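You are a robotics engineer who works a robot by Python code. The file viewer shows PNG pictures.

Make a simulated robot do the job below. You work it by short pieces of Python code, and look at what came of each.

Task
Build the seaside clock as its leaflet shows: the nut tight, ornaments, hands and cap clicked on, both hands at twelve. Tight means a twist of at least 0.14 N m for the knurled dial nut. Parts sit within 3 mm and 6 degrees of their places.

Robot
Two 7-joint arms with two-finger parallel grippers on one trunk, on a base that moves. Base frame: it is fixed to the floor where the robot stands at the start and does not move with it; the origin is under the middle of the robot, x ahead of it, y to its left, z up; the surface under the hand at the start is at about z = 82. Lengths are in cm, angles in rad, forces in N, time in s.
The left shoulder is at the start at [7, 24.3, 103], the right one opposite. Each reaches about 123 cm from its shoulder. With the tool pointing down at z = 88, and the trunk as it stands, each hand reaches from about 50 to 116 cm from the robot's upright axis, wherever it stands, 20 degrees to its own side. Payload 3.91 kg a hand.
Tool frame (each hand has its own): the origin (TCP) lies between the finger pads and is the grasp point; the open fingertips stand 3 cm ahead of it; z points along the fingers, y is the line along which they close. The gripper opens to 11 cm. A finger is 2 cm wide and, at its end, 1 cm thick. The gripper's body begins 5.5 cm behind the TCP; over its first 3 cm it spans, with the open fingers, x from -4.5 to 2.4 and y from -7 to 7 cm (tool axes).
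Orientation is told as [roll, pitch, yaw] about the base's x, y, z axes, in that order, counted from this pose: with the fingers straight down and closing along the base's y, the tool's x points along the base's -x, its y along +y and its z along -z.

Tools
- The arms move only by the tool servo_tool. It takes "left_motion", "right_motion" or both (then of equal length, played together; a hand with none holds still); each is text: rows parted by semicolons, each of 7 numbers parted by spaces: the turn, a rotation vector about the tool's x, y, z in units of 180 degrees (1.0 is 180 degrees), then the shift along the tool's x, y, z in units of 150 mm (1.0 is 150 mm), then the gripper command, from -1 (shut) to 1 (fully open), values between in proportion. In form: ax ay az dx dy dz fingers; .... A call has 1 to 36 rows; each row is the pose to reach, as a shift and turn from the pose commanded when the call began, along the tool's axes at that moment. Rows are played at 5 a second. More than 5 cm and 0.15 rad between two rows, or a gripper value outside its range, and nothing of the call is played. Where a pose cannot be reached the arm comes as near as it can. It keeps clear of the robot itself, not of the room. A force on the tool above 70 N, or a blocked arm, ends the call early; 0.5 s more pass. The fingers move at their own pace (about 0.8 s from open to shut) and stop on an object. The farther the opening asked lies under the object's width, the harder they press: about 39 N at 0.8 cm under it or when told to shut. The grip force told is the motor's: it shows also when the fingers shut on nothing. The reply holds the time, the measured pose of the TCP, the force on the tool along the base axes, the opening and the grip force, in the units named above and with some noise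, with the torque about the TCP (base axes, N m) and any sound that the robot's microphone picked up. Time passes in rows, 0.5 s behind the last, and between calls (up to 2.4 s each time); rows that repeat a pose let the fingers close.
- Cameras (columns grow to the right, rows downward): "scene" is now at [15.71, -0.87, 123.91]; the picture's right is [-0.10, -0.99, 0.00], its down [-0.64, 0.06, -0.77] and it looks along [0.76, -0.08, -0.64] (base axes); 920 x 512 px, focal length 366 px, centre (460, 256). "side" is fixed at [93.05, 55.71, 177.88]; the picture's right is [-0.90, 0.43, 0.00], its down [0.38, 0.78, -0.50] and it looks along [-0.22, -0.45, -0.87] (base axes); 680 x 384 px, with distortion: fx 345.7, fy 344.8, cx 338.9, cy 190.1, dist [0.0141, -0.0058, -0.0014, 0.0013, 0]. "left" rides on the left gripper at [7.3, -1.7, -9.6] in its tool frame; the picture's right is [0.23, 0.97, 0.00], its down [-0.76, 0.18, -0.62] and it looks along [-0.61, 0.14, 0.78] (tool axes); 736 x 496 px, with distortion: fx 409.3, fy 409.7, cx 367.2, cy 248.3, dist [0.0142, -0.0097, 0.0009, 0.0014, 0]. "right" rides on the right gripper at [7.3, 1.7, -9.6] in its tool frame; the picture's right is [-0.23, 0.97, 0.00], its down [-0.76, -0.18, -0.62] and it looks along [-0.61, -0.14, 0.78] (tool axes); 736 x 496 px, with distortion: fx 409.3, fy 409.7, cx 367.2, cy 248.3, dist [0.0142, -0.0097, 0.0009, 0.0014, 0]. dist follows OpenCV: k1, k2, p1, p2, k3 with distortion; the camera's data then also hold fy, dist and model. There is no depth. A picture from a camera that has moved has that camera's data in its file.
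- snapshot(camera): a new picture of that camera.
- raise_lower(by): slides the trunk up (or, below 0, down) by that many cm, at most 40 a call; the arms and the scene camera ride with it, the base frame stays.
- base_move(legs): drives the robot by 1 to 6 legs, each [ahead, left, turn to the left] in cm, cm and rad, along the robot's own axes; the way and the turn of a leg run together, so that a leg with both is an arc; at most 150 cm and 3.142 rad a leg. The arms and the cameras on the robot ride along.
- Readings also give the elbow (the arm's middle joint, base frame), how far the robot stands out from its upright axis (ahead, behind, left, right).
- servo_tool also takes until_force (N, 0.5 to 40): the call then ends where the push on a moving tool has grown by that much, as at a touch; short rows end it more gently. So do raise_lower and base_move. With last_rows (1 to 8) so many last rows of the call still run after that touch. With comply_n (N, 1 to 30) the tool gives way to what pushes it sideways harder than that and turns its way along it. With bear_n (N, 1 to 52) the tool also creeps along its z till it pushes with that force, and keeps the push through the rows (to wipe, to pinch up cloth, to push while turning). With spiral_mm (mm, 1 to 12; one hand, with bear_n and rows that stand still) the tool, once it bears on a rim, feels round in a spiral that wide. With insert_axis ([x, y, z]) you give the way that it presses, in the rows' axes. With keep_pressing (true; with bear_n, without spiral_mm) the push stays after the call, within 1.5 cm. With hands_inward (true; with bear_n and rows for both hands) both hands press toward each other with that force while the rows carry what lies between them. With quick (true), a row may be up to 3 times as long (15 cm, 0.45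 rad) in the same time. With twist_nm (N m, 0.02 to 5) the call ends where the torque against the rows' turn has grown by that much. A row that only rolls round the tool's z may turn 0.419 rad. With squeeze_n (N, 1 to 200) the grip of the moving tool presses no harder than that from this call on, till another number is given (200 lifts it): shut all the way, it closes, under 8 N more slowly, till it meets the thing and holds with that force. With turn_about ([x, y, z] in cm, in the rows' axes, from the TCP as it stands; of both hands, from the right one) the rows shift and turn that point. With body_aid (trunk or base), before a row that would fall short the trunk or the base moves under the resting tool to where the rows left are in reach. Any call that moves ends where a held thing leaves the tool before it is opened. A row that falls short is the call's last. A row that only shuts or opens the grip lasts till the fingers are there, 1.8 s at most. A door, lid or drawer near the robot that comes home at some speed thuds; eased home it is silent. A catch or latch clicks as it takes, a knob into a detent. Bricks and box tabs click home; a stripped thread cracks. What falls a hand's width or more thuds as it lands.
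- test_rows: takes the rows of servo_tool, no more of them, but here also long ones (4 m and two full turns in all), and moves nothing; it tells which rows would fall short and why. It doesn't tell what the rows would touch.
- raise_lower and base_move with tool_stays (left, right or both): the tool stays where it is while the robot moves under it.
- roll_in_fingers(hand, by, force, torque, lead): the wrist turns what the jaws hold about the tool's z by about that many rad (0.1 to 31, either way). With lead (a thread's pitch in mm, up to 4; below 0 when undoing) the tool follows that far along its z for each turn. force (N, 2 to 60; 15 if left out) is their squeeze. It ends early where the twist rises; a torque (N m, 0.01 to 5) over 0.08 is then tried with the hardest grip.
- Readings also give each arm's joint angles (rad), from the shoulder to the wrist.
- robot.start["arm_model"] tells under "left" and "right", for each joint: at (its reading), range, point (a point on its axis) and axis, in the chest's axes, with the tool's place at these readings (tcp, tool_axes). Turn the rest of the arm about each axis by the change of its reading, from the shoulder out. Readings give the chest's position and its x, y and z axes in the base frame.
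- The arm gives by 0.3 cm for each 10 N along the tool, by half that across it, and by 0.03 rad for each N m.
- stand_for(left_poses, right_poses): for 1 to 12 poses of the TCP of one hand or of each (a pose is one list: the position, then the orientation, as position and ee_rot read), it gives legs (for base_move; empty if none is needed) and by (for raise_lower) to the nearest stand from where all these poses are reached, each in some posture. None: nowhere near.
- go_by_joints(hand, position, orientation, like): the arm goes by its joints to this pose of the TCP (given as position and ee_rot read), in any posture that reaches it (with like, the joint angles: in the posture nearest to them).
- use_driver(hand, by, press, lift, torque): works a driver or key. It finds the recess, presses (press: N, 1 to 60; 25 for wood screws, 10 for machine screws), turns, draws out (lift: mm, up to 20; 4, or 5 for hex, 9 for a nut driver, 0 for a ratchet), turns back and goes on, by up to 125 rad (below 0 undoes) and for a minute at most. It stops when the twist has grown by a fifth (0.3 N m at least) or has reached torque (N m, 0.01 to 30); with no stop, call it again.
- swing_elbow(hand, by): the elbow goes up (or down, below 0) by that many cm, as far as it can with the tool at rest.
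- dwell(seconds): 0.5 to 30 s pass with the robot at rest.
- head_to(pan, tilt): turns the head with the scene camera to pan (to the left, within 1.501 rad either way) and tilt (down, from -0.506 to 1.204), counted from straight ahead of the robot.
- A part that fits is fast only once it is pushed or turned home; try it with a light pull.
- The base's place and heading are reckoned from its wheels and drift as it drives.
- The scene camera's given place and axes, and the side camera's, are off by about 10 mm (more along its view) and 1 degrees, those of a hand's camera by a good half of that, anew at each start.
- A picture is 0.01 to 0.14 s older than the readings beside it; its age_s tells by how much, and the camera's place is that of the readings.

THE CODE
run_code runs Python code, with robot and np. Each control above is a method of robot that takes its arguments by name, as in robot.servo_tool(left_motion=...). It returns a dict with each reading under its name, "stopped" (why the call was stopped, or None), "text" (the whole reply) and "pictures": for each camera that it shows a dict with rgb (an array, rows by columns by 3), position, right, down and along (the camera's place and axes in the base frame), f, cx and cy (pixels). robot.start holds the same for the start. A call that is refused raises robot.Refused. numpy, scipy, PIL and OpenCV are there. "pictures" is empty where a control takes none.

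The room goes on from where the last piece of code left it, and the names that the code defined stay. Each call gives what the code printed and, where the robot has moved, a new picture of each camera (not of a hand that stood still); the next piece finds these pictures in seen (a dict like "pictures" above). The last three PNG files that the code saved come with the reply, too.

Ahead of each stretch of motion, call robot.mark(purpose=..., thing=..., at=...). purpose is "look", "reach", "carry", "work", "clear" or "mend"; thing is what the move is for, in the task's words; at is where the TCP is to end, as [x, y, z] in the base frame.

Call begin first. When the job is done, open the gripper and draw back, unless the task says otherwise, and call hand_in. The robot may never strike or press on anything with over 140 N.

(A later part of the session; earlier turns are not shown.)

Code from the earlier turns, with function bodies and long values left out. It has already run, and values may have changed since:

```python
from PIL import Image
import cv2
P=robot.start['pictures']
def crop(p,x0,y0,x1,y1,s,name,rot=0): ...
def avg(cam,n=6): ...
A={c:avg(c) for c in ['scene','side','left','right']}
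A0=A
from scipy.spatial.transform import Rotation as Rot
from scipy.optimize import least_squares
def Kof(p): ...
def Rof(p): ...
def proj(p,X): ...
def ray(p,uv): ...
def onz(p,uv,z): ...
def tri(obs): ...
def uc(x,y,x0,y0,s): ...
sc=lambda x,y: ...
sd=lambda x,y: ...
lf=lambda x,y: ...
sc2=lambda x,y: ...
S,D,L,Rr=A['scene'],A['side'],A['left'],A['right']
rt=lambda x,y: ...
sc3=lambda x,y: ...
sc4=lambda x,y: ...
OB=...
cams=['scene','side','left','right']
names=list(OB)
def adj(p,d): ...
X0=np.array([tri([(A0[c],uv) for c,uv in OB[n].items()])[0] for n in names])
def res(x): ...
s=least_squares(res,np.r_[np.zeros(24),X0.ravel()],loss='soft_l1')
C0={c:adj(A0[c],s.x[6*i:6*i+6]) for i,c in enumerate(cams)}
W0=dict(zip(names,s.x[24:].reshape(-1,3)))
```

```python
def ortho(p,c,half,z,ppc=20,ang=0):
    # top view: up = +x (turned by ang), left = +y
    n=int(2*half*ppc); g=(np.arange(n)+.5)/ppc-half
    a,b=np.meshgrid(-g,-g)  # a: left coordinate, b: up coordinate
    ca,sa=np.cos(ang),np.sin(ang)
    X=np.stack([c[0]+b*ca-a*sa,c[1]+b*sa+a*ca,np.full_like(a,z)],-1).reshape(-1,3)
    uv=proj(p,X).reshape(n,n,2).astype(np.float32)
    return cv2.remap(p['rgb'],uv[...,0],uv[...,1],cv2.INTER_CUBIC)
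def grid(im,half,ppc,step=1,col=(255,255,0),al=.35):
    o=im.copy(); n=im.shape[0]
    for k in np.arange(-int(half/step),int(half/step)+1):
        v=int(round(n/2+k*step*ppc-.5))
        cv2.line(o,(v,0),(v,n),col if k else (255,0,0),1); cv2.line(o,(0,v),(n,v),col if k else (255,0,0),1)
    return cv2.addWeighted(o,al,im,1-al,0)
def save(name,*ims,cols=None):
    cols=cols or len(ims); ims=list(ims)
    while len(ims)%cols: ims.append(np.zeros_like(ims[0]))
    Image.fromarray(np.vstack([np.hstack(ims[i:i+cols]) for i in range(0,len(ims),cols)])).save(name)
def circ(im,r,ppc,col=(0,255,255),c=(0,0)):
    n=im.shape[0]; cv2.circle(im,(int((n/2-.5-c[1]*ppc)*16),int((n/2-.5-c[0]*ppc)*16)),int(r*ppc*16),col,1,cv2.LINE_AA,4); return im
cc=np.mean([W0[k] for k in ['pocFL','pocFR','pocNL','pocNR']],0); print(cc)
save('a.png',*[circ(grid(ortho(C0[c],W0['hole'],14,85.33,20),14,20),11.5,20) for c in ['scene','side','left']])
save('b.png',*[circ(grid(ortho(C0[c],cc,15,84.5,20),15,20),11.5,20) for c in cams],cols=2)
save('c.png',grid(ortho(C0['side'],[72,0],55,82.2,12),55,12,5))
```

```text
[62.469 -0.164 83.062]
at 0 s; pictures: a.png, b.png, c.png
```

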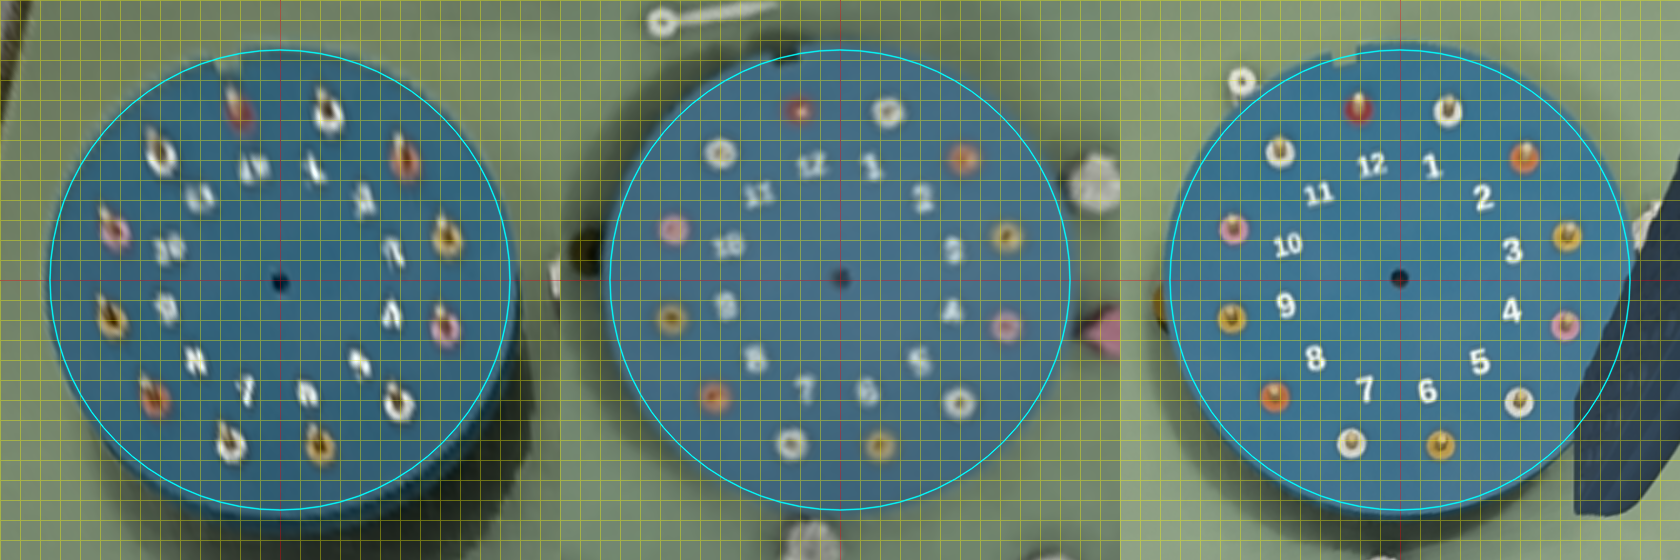

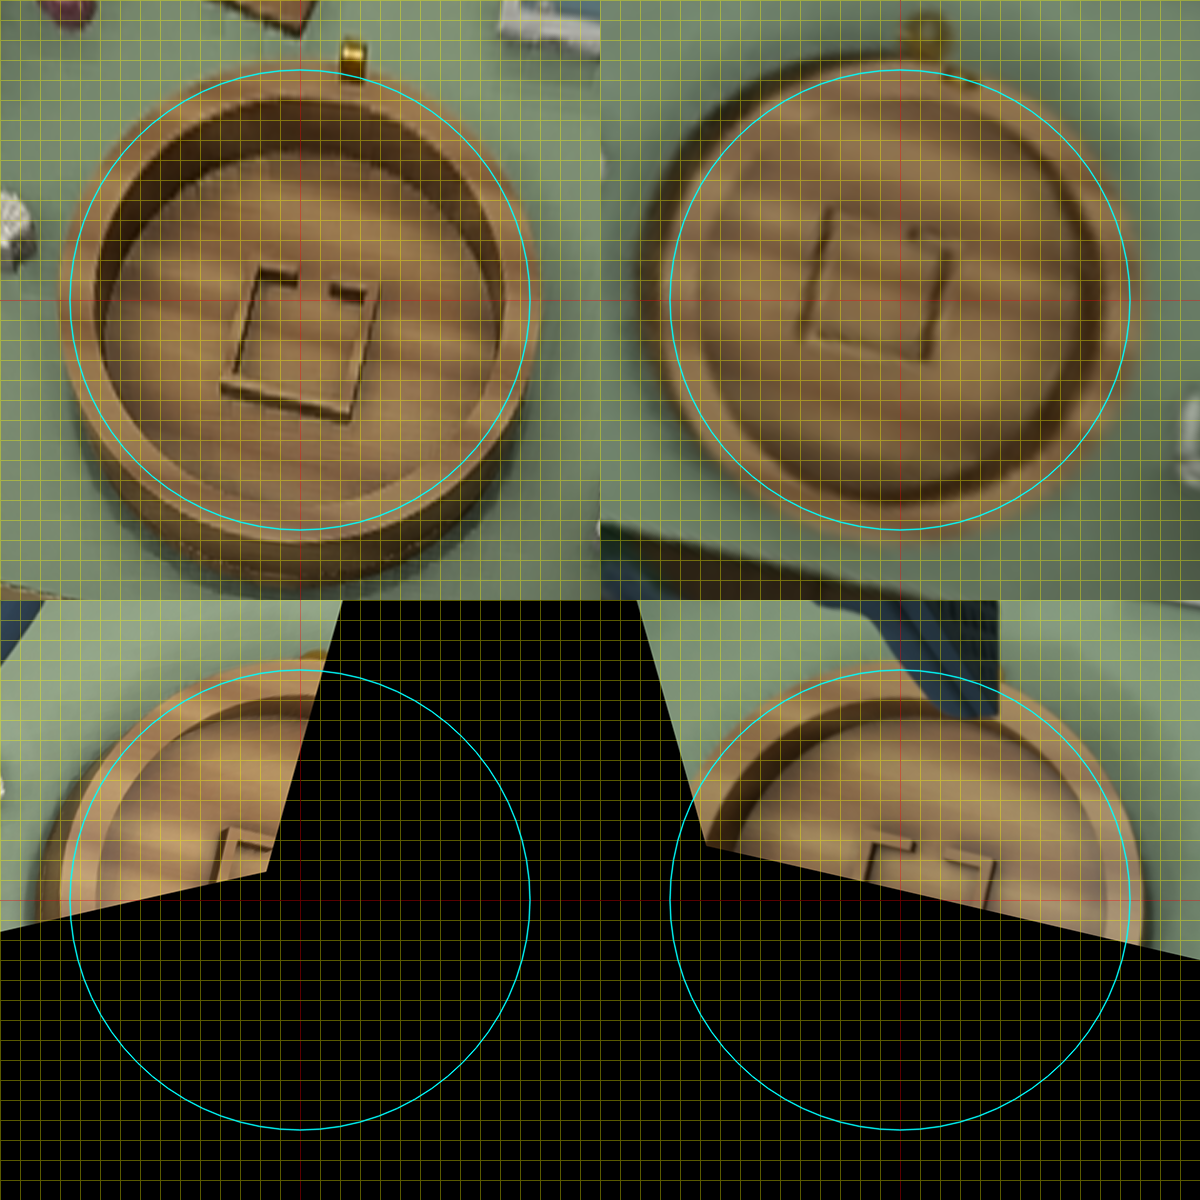

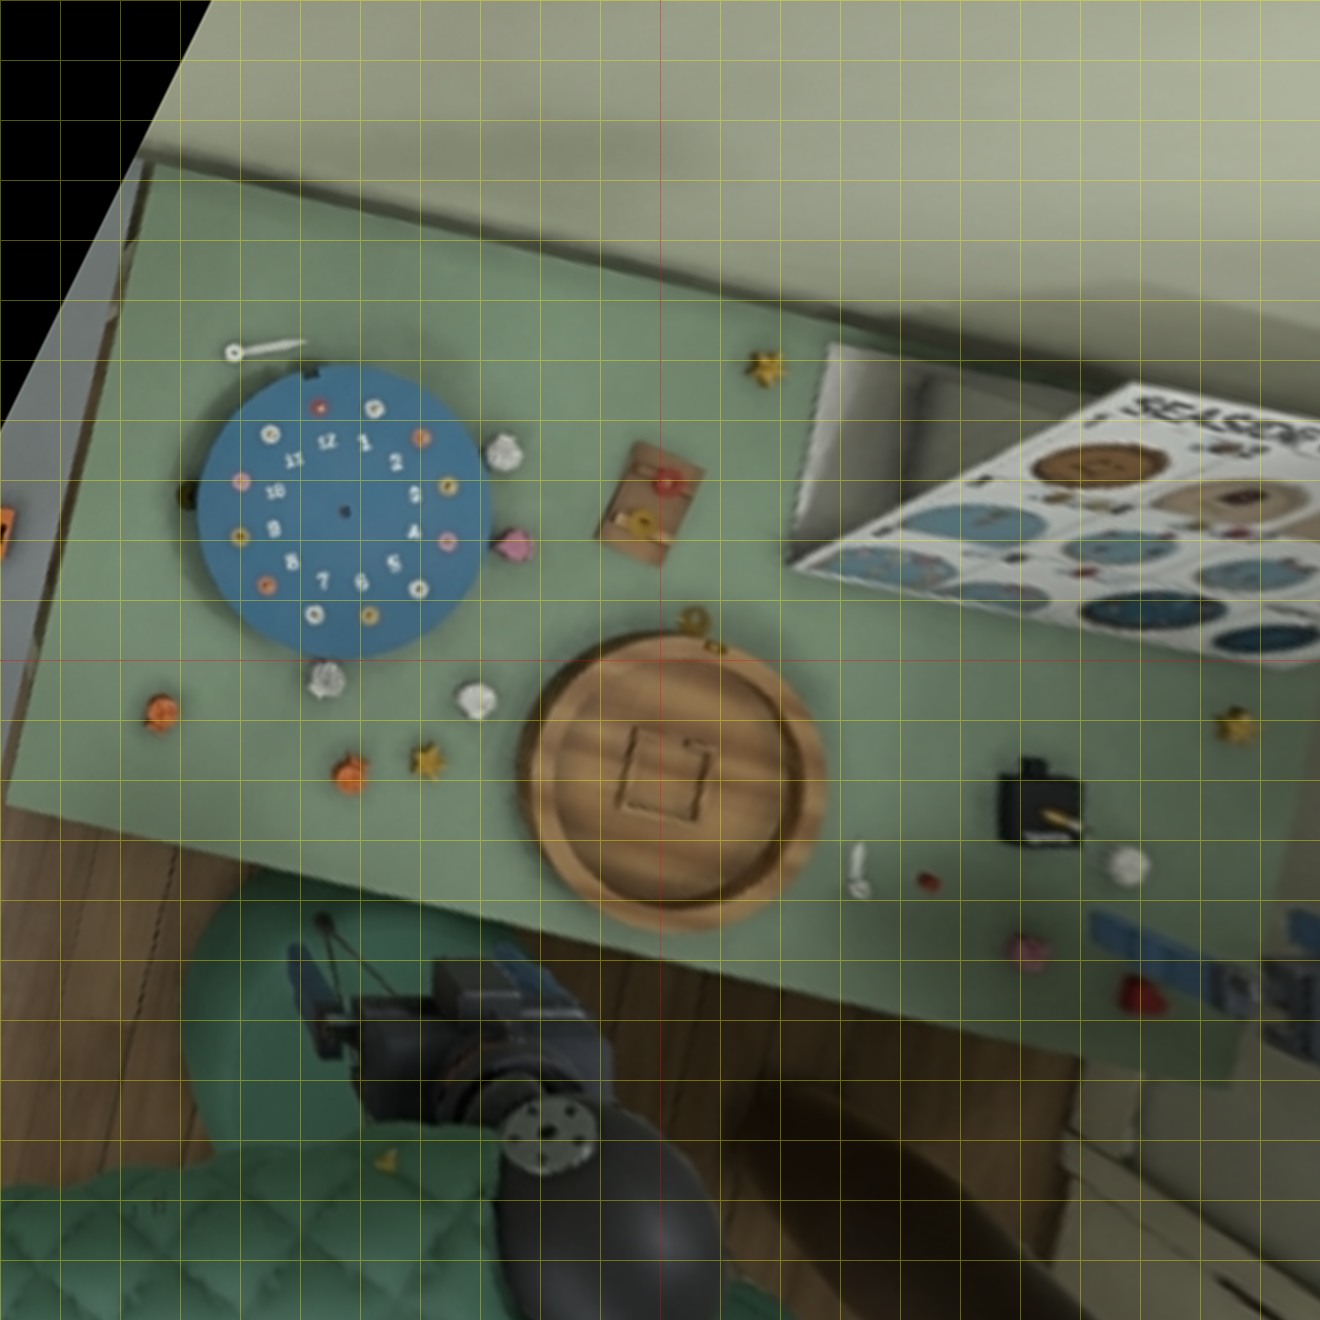

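```python
R0=np.diag([-1.,1,-1])
def Rrpy(r): return Rot.from_euler('xyz',r).as_matrix()@R0
def rpy(R): return Rot.from_matrix(R@R0.T).as_euler('xyz')
for i in range(5):
    r=robot.snapshot(camera='right'); p=r['pictures']['right']
    print(r.keys() if i==0 else '',r.get('right_position'),r.get('right_ee_rot'),p['position'],p['along'].round(5),r.get('time_s'))
print(r['text'])
for h in ['left','right']:
    p=P[h]; R=Rrpy(robot.start[h+'_ee_rot']); t=np.array(robot.start[h+'_position'])
    print(h,R.T@(p['position']-t)); print(R.T@Rof(p))
```

```text
dict_keys(['stopped', 'text', 'taken', 'pictures']) None None [ 54.37 -15.85 120.72] [ 0.607 -0.142 -0.782] None
 None None [ 54.37 -15.85 120.72] [ 0.607 -0.142 -0.782] None
 None None [ 54.37 -15.85 120.72] [ 0.607 -0.142 -0.782] None
 None None [ 54.37 -15.85 120.72] [ 0.607 -0.142 -0.782] None
 None None [ 54.37 -15.85 120.72] [ 0.607 -0.142 -0.782] None
taken
left [ 7.237 -1.577 -9.477]
[[ 0.227 -0.76  -0.609]
 [ 0.974  0.177  0.142]
 [-0.    -0.626  0.78 ]]
right [ 7.311  1.654 -9.64 ]
[[-0.226 -0.761 -0.609]
 [ 0.974 -0.178 -0.139]
 [-0.003 -0.624  0.781]]
at 0 s; pictures: none, as the robot has not moved
```

```python
from scipy.spatial.transform import Slerp
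a13=np.arcsin(.2267); 
def mount(h):
    s=1 if h=='left' else -1
    t=np.array([7.305,-1.70*s,-9.6]); right=np.array([s*np.sin(a13),np.cos(a13),0])
    al=np.array([-.6233*np.cos(a13),s*.6233*np.sin(a13),.782]); al/=np.linalg.norm(al)
    return t,np.array([right,np.cross(al,right),al]).T
def tool_of(p,h):
    t,M=mount(h); R=Rof(p)@M.T; return p['position']-R@t,R
def pose(h):
    return tool_of(robot.snapshot(camera=h)['pictures'][h],h)
GR={'left':11.,'right':11.}
def Ry(yaw,pitch=0,roll=0):  # degrees; pitch>0: fingers lean to the tool's own ahead
    return Rot.from_euler('z',yaw,degrees=True).as_matrix()@Rot.from_euler('y',-pitch,degrees=True).as_matrix()@Rot.from_euler('x',roll,degrees=True).as_matrix()@R0
def dense(p0,Rs0,g0,wps,blend=4.):
    ps=[np.array(p0,float)];Rs=[Rs0];gs=[g0]
    for w in wps:
        ps.append(np.array(w[0],float)); Rs.append(w[1] if len(w)>1 and w[1] is not None else Rs[-1]); gs.append(w[2] if len(w)>2 and w[2] is not None else gs[-1])
    n=len(ps)-1; u=np.linspace(0,n,n*100+1); ps=np.array(ps)
    Pp=np.stack([np.interp(u,np.arange(n+1),ps[:,k]) for k in range(3)],1)
    for i in range(1,n):
        l0=np.linalg.norm(ps[i]-ps[i-1]);l1=np.linalg.norm(ps[i+1]-ps[i])
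        if min(l0,l1)<1e-6: continue
        f0=min(blend/l0,.45);f1=min(blend/l1,.45); A_=ps[i]+(ps[i-1]-ps[i])*f0;B_=ps[i]+(ps[i+1]-ps[i])*f1
        m=(u>i-f0)&(u<i+f1); t=np.where(u[m]<i,.5*(u[m]-i+f0)/f0,.5+.5*(u[m]-i)/f1)[:,None]
        Pp[m]=(1-t)**2*A_+2*t*(1-t)*ps[i]+t*t*B_
    return u,Pp,Slerp(np.arange(n+1),Rot.from_matrix(np.array(Rs)))(u),np.interp(u,np.arange(n+1),gs)
def cost(d,v,w):
    u,Pp,Q,g=d
    c=np.maximum(np.linalg.norm(np.diff(Pp,axis=0),axis=1)/v,(Q[:-1].inv()*Q[1:]).magnitude()/w)+1e-6
    return np.r_[0,np.cumsum(c)]
def prof(N):
    k=np.arange(N); sp=np.minimum(1,np.minimum((k+1)/2.,(N-k)/3.)); return np.cumsum(sp)/sp.sum(),sp.sum()
def nrows(C):
    N=1
    while prof(N)[1]<C: N+=1
    return N
def torow(p0,Rs0,p,R,g):
    return np.r_[Rot.from_matrix(Rs0.T@R).as_rotvec()/np.pi,Rs0.T@(p-p0)/15,np.clip(2*g/11-1,-1,1)]
def fmt(rows): return '; '.join(' '.join('%.5f'%x for x in r) for r in rows)
def plan(W,v=4.2,w=.135,blend=4.,hold=0,base=None,N=None):
    B={h:(base[h] if base and h in base else pose(h)) for h in W}
    Dn={h:dense(*B[h],GR[h],W[h],blend) for h in W}; Cs={h:cost(Dn[h],v,w) for h in W}
    N=N or max(nrows(Cs[h][-1]) for h in W); out={}
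    for h in W:
        u,Pp,Q,g=Dn[h]; s=prof(N)[0]*Cs[h][-1]; ui=np.clip(np.interp(s,Cs[h],u),0,u[-1])
        pp=np.stack([np.interp(ui,u,Pp[:,k]) for k in range(3)],1); qq=Slerp(u,Q)(ui).as_matrix(); gg=np.interp(ui,u,g)
        rows=[torow(*B[h],pp[i],qq[i],gg[i]) for i in range(N)]; rows+=[rows[-1]]*hold
        out[h+'_motion']=fmt(rows)
    return out,{h:Dn[h][3][-1] for h in W}
LOG=[]
def report(r,hs):
    LOG.append(r); print('stopped:',r['stopped'],'t',r.get('time_s'))
    ex=[l for l in r['text'].split('\n') if not any(l.startswith(k) for k in ['time_s','left_','right_','trunk travel','robot x','stands out','chest ','head pan'])]
    if ex: print('  ',' | '.join(ex))
    for h in hs:
        p,R=pose(h); print(h,'tcp',p,'rpy',np.degrees(rpy(R)).round(2),'read',r[h+'_position'],'F',r[h+'_ft_force'],'T',r[h+'_ft_torque'],'w',r[h+'_grip_width'],'gf',r[h+'_gripper_force'],'\n    q',r[h+'_joint angles'],'elbow',r[h+'_elbow'])
def go(W,v=4.2,w=.135,blend=4.,hold=0,base=None,N=None,**kw):
    m,g=plan(W,v,w,blend,hold,base,N); r=robot.servo_tool(**m,**kw); GR.update(g); report(r,W); return r
def test(W,**kw):
    m,g=plan(W,**kw); print(len(list(m.values())[0].split(';')),'rows:',robot.test_rows(**m)['text'])
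print(pose('left')[0],np.degrees(rpy(pose('left')[1])),pose('right')[0],np.degrees(rpy(pose('right')[1])))
Wp={'right':[([69.5,-37,94.5],Ry(0,22),9.)]}
test(Wp)
robot.mark(purpose='look',thing='leaflet',at=[69.5,-37,94.5])
r=go(Wp)
V={}
V['r1']=avg('right',8)
crop(V['r1'],0,0,736,400,2,'a.png',180)
```

```text
[ 60.775  31.777 113.369] [ 0.005  0.005 -0.028] [ 61.672 -17.558 111.119] [-0.028  0.014 -0.026]
8 rows: every row is in reach
stopped: None t 3.0
   right joints allow a turn about the tool's z of: [5.236, -0.698]
right tcp [ 69.523 -37.006  94.71 ] rpy [ -0.03 -21.86  -0.  ] read [69.48, -37.15, 94.77] F [0.7, -0.3, -0.3] T [-0.02, 0.0, 0.01] w 9.0 gf 0.0 
    q [1.566, 1.222, -1.356, 2.133, -1.768, 1.506, -2.243] elbow [28.78, -73.88, 103.6]
at 3 s; pictures: scene, right, side, a.png
```

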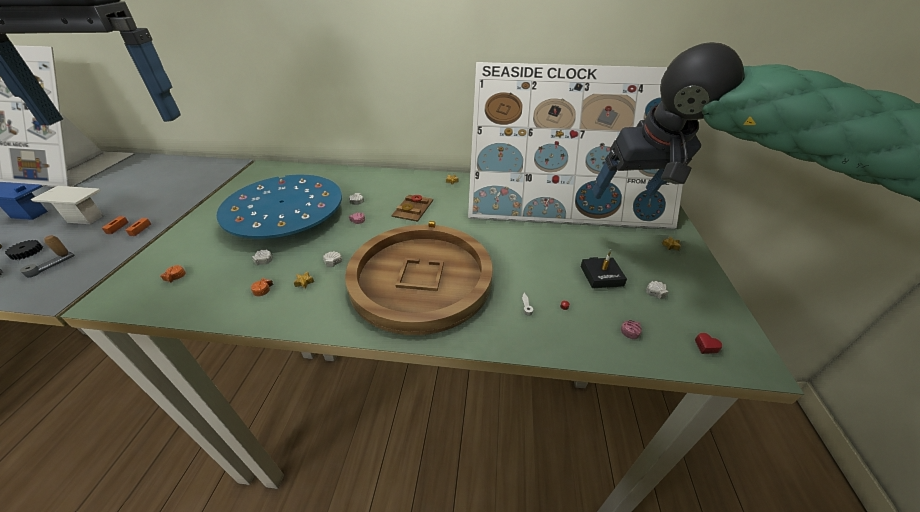

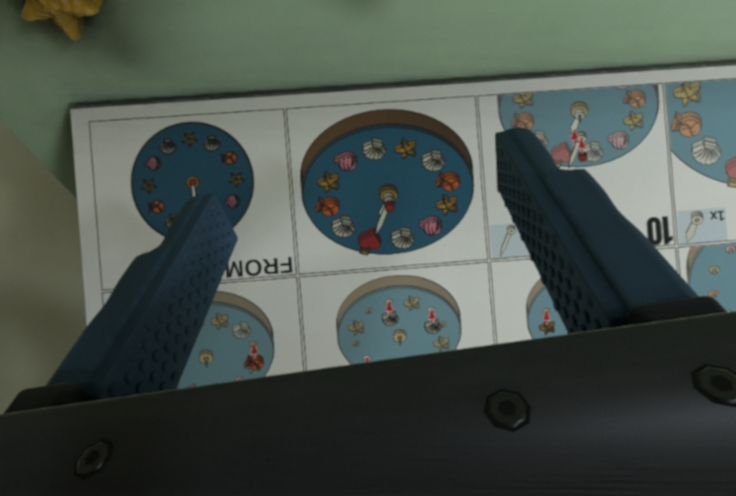

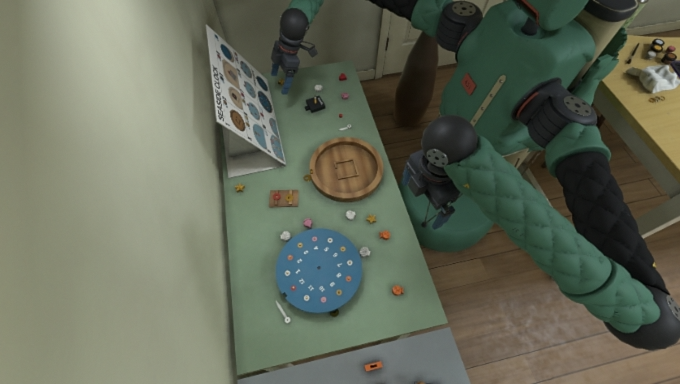

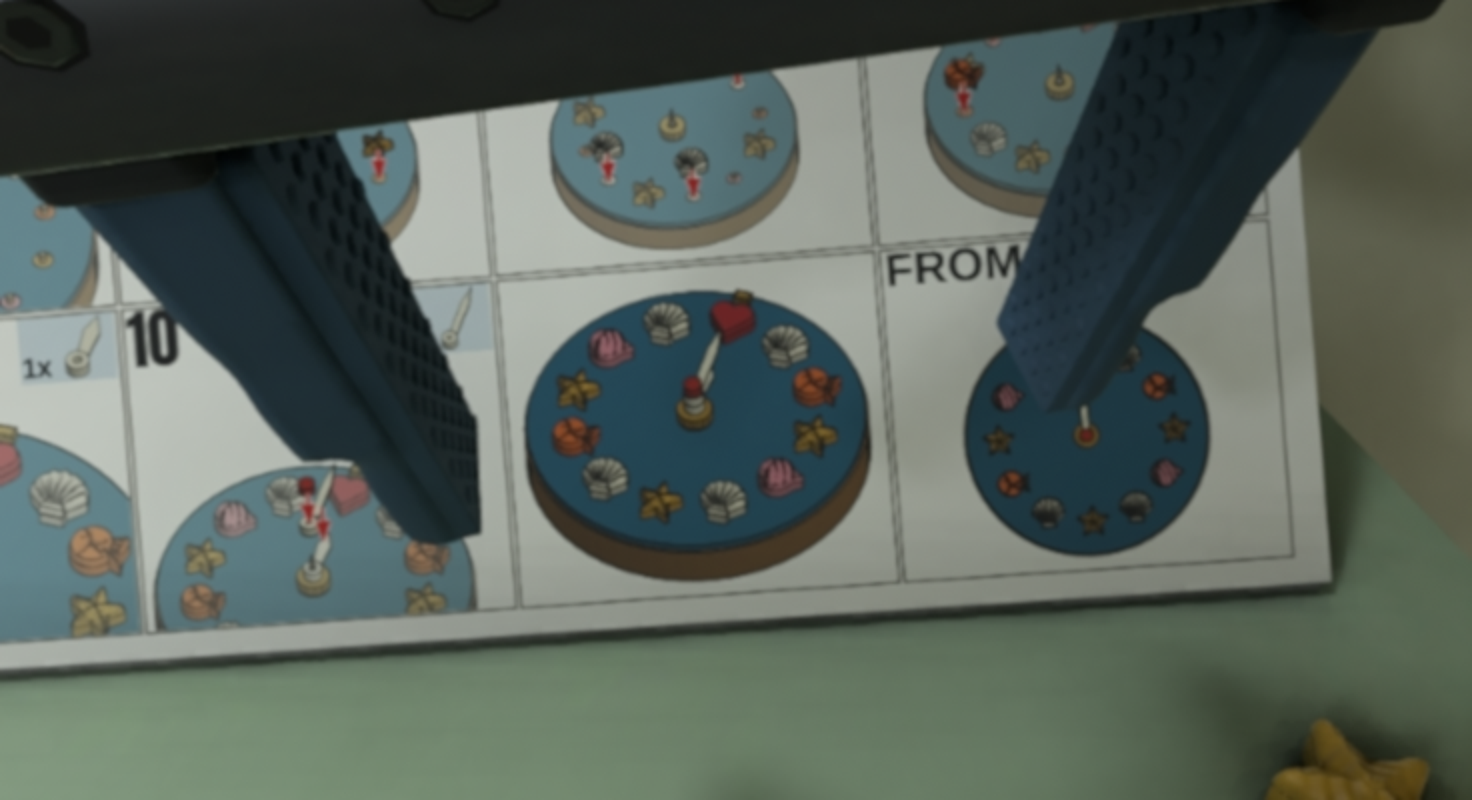

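```python
crop(V['r1'],120,105,270,250,8,'a.png',180)
crop(V['r1'],290,100,485,265,7,'b.png',180)
crop(V['r1'],630,70,736,250,7,'c.png',180)
```

```text
at 3 s; pictures: a.png, b.png, c.png
```

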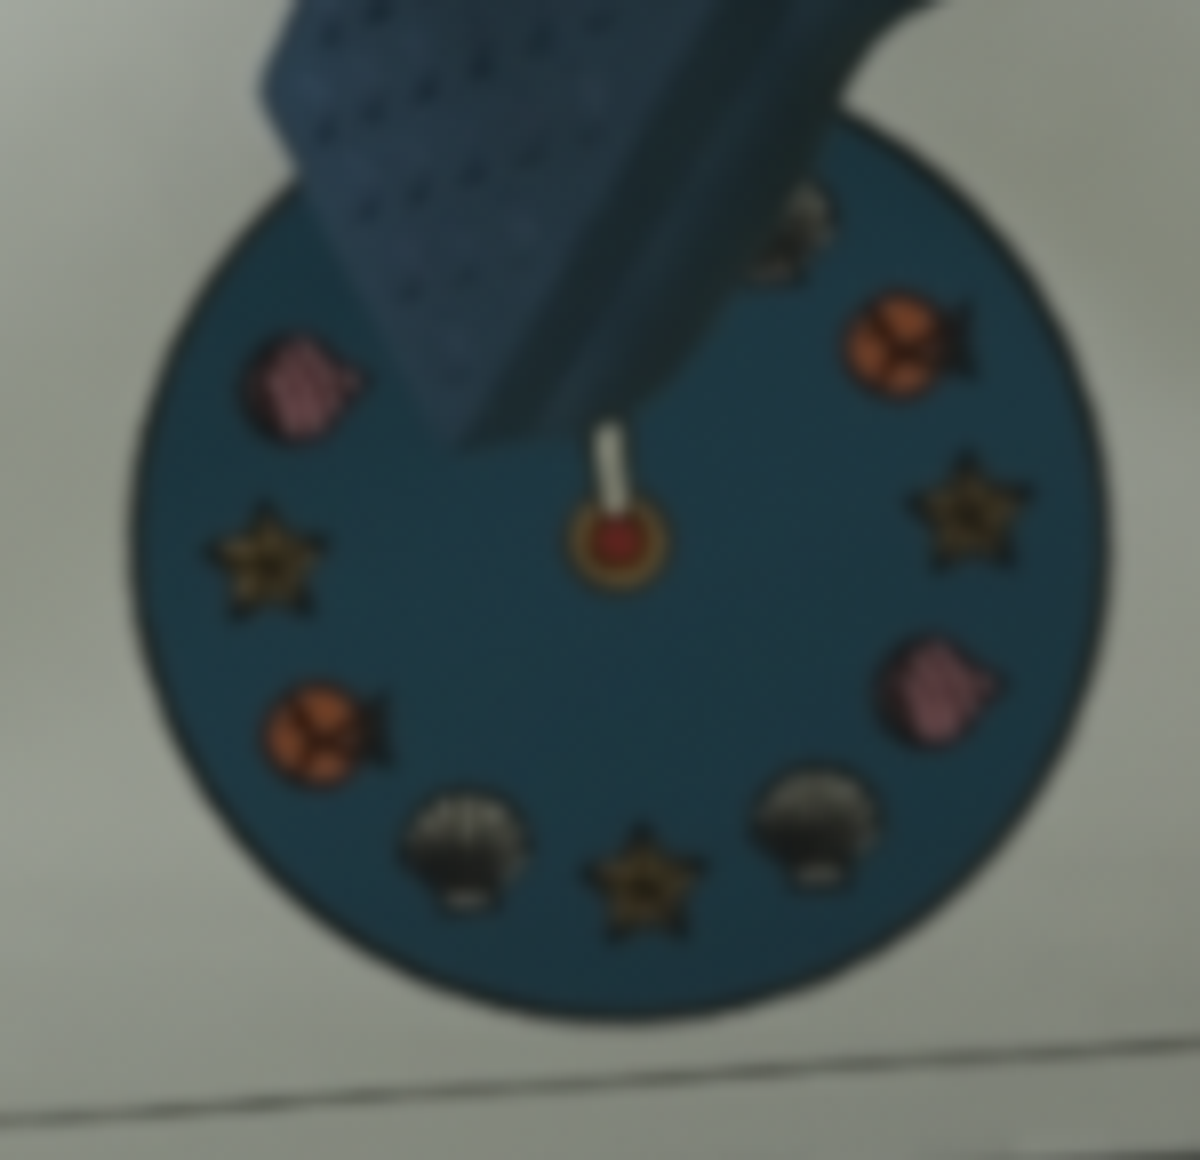

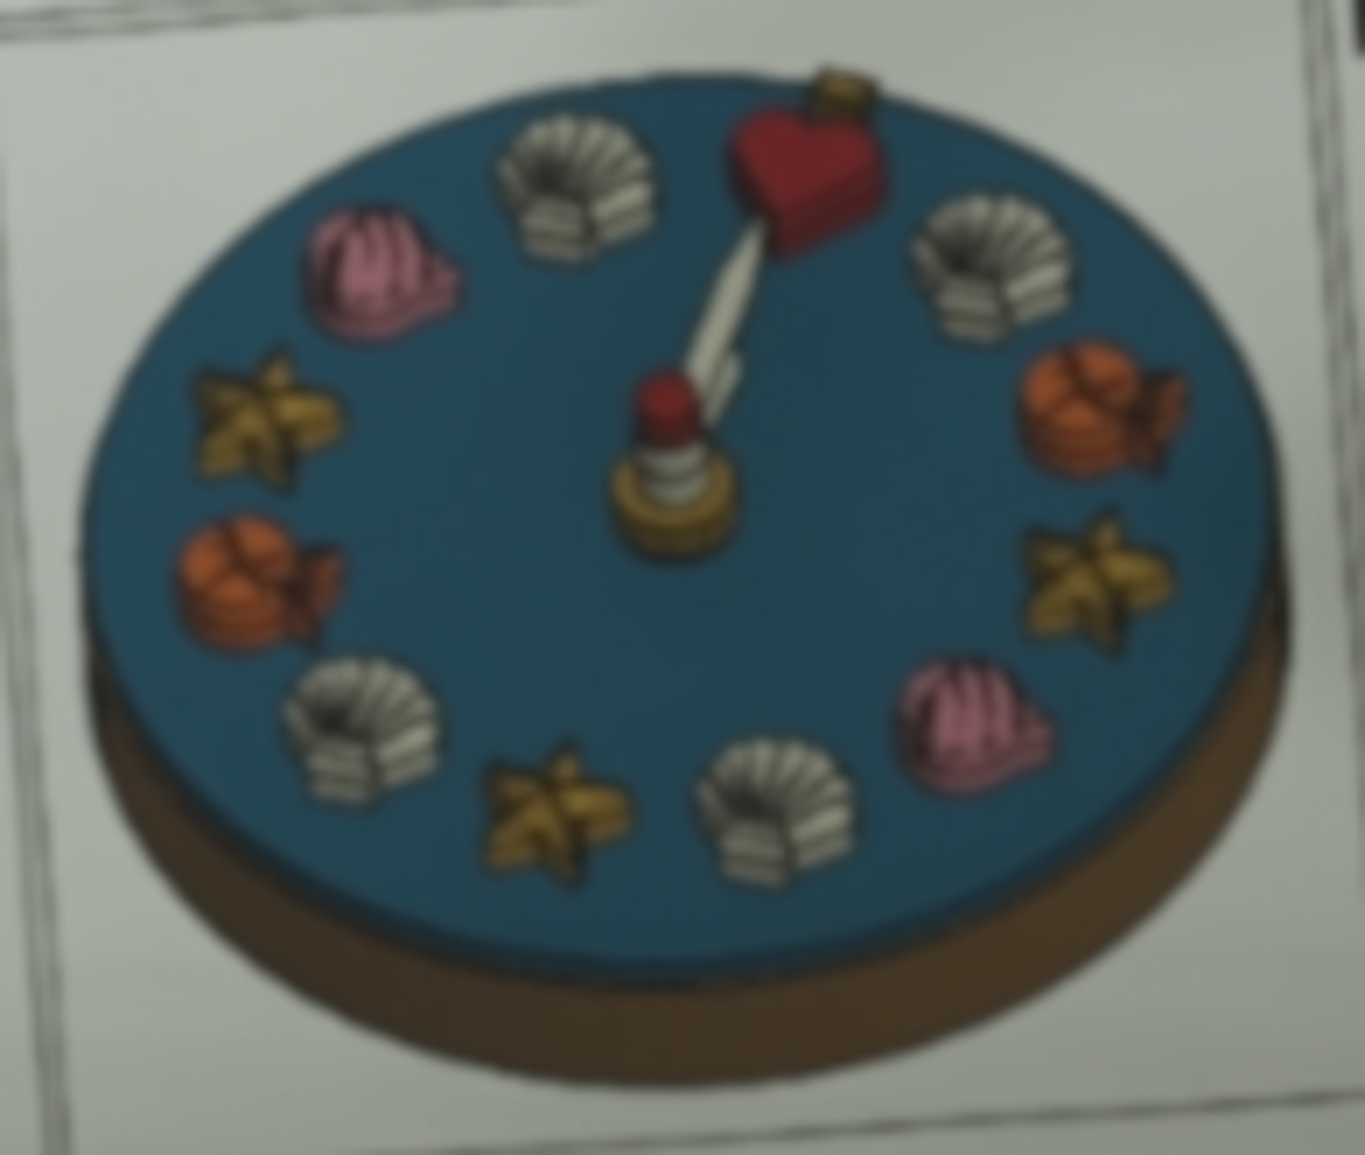

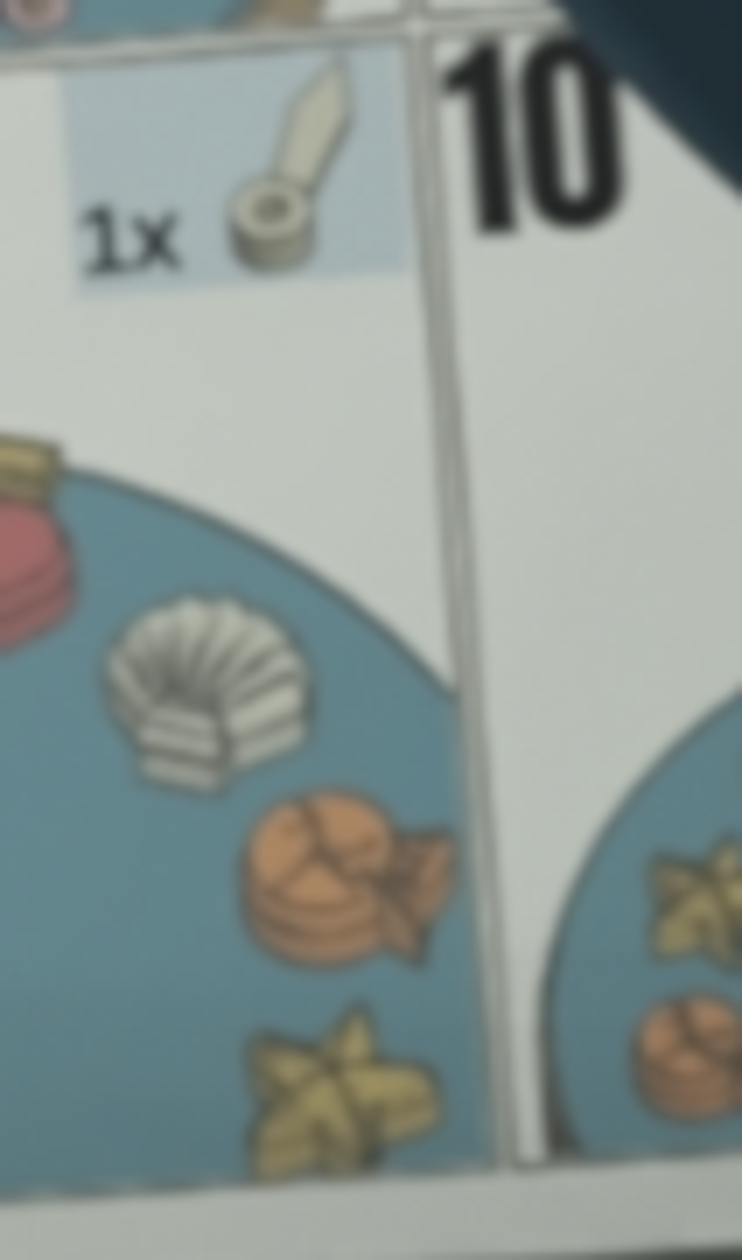

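```python
robot.mark(purpose='reach',thing='clock movement',at=[59.55,-31.35,85.5])
r=go({'right':[([61,-32.5,94],Ry(0,4),8.5),([59.55,-31.35,91],Ry(0),8.2)]})
V['r2']=avg('right',6)
crop(V['r2'],100,0,636,400,2.5,'a.png')
```

```text
stopped: None t 4.4
   right joints allow a turn about the tool's z of: [5.061, -0.873]
right tcp [ 59.378 -31.162  90.972] rpy [0.1  0.12 0.08] read [59.27, -31.2, 91.03] F [-0.4, 0.4, 0.2] T [-0.01, 0.0, 0.02] w 8.21 gf 0.0 
    q [1.559, 1.169, -1.388, 2.231, -1.475, 1.705, -2.077] elbow [31.48, -72.86, 103.51]
at 4 s; pictures: scene, right, side, a.png
```

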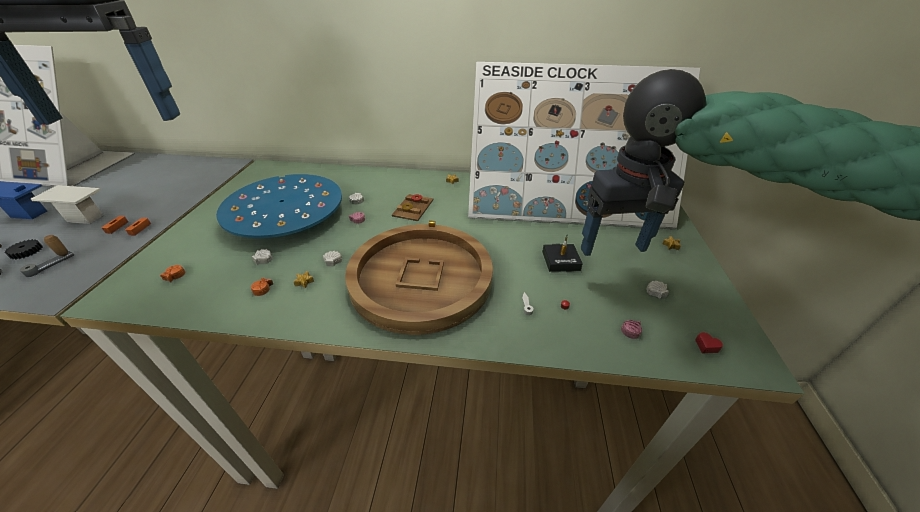

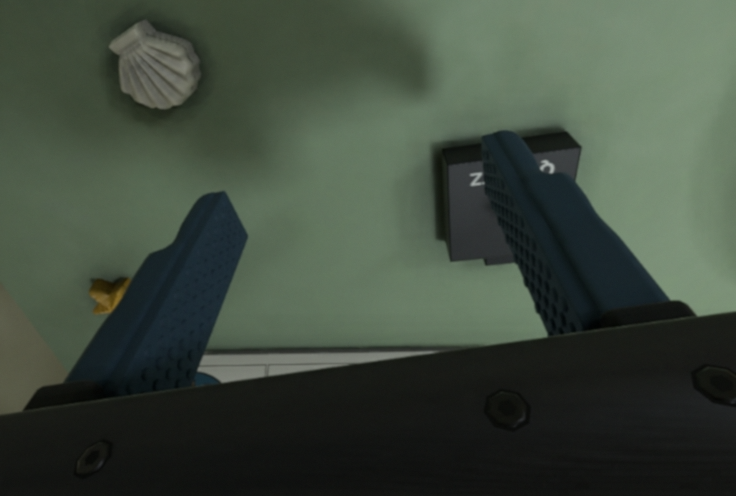

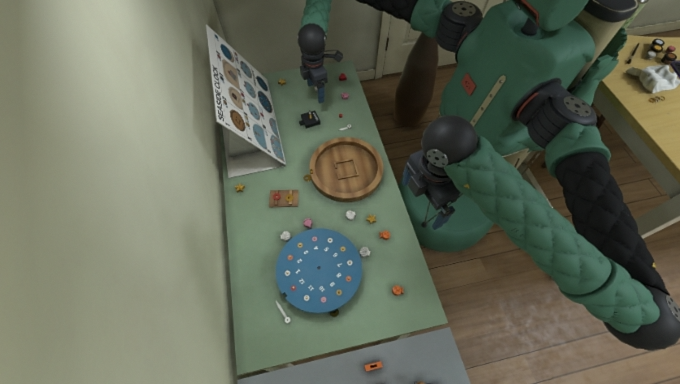

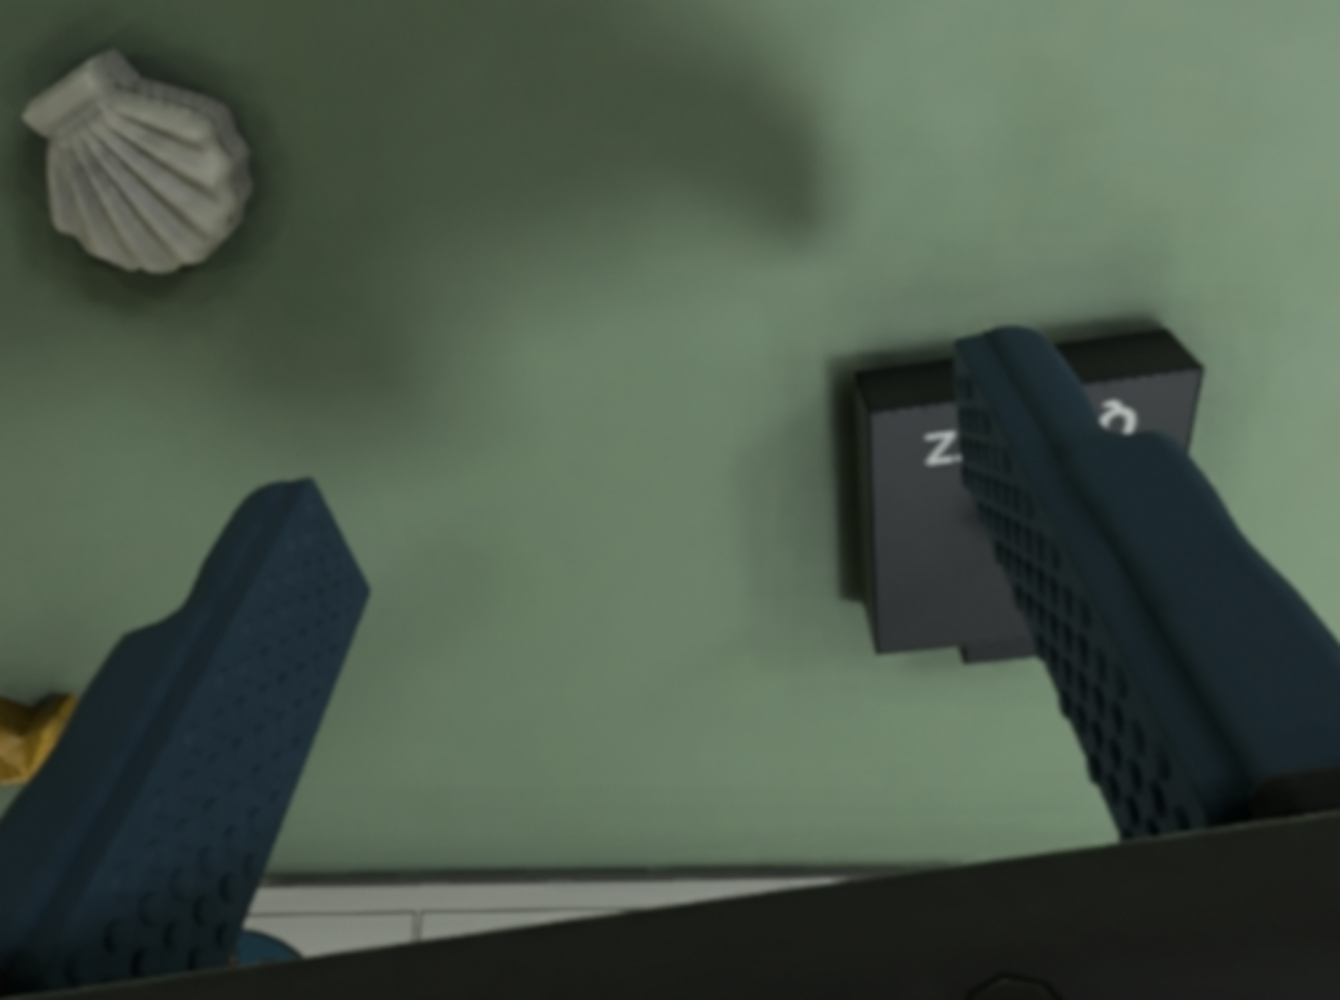

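```python
for c in cams: V[c[0:2]+'0' if c in('scene','side') else c[0]+'0']=dict(A0[c],cam=c)
V['r1']['cam']='right';V['r2']['cam']='right'
def shot(name,cam,n=5):
    V[name]=avg(cam,n); V[name]['cam']=cam; return V[name]
shot('sc2','scene'); shot('si2','side')
print(V.keys())
def tiles(items,half=14,s=10,cols=4,name='a.png',gam=1.):
    ims=[]
    for vn,uv in items:
        uv=np.array(uv,float); n=2*half*s
        M=np.array([[s,0,n/2-.5-s*uv[0]],[0,s,n/2-.5-s*uv[1]]])
        im=cv2.warpAffine(V[vn]['rgb'],M,(n,n),flags=cv2.INTER_CUBIC)
        if gam!=1: im=(255*(im/255.)**gam).astype(np.uint8)
        for d in (-1,1):
            cv2.line(im,(n//2+d*6,n//2),(n//2+d*18,n//2),(255,0,255),1); cv2.line(im,(n//2,n//2+d*6),(n//2,n//2+d*18),(255,0,255),1)
        cv2.putText(im,'%s %.1f %.1f'%(vn,*uv),(3,14),0,.45,(255,255,0),1); cv2.rectangle(im,(0,0),(n-1,n-1),(255,255,255),1); ims.append(im)
    save(name,*ims,cols=cols)
c2=lambda x,y:uc(x,y,100,0,2.5)
tiles([('r2',c2(311,478)),('r2',c2(371,591)),('r2',c2(955,342)),('r2',c2(963,481)),
       ('r0',(187,200)),('r0',(211,242)),('r0',(530,127)),('r0',(530,181)),
       ('l0',(210,148)),('l0',(210,197)),('l0',(521,213)),('l0',(499,253)),
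       ('r2',c2(872,412)),('r2',c2(1203,367)),('r2',c2(877,653)),('r2',c2(856,372))],gam=.6)
crop(V['sc2'],520,220,620,290,10,'b.png')
```

```text
dict_keys(['r1', 'r2', 'sc0', 'si0', 'l0', 'r0', 'sc2', 'si2'])
at 4 s; pictures: a.png, b.png
```

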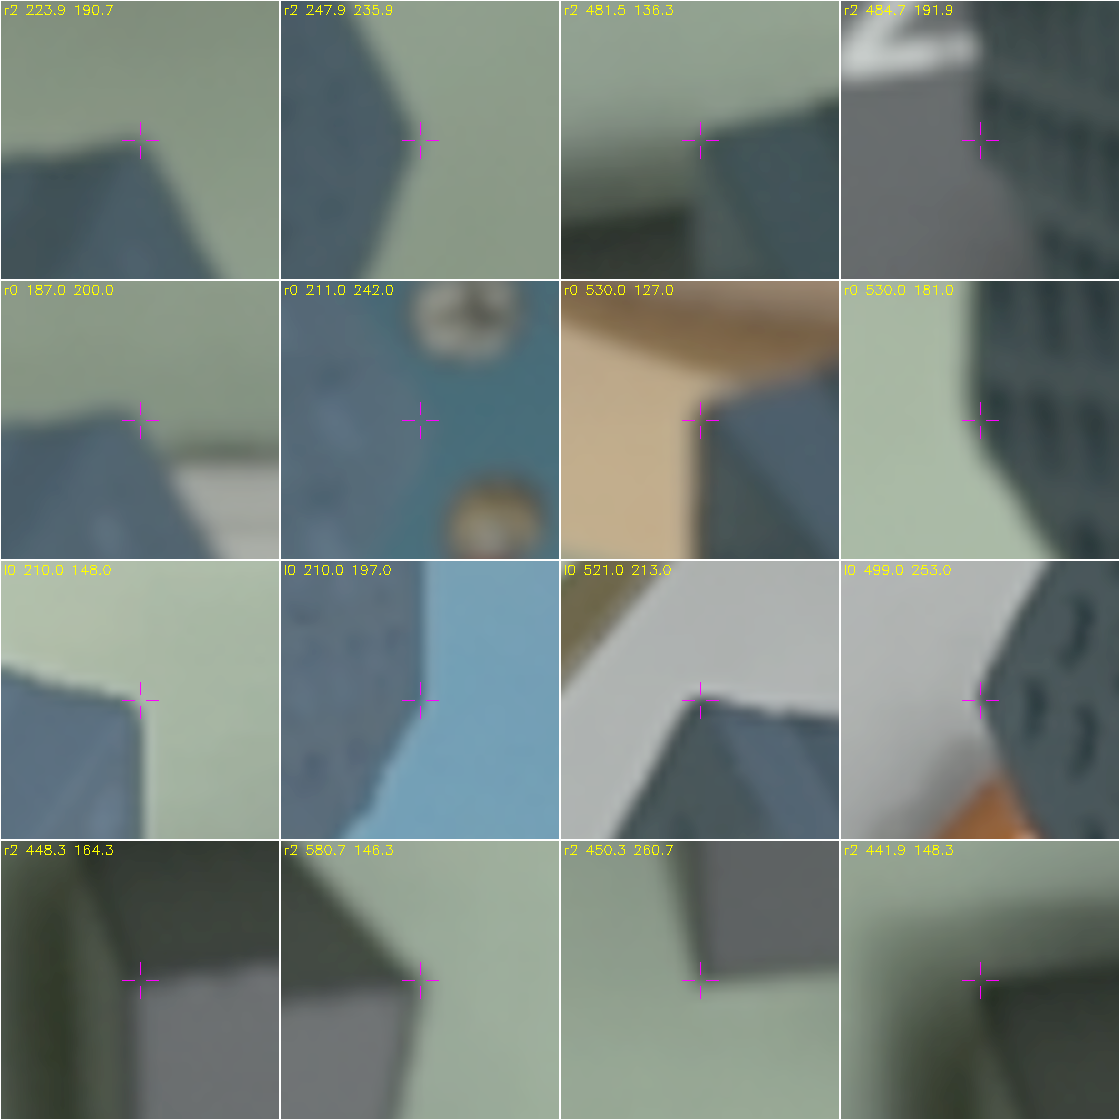

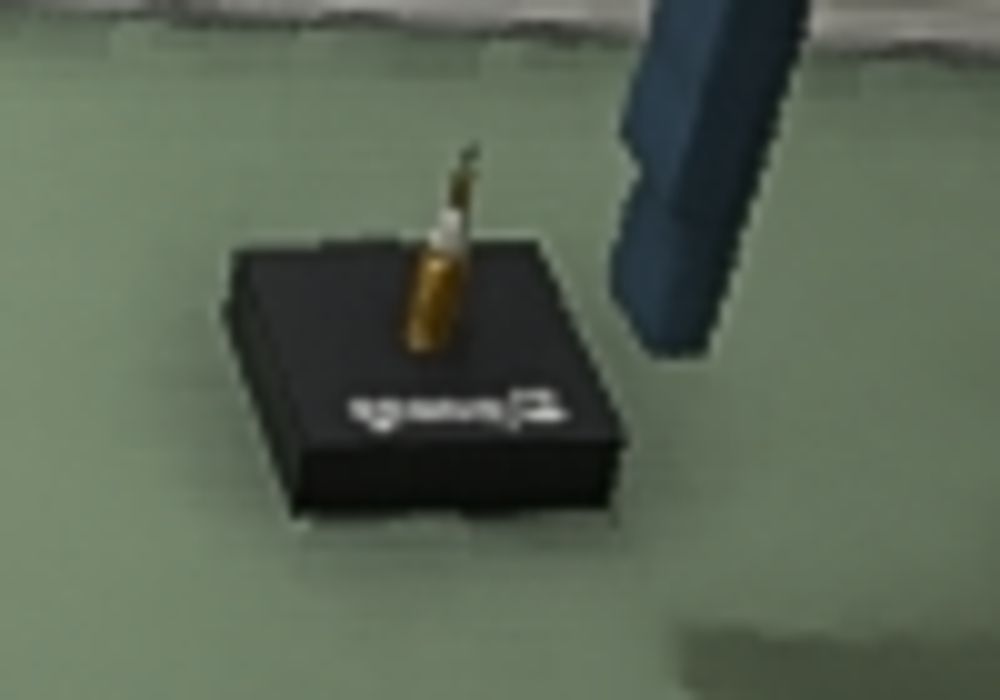

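```python
crop(V['r0'],40,190,500,310,3.4,'a.png')
crop(V['r1'],50,50,736,300,2.3,'b.png')
crop(V['r2'],180,330,460,400,5,'c.png')
```

```text
at 4 s; pictures: a.png, b.png, c.png
```

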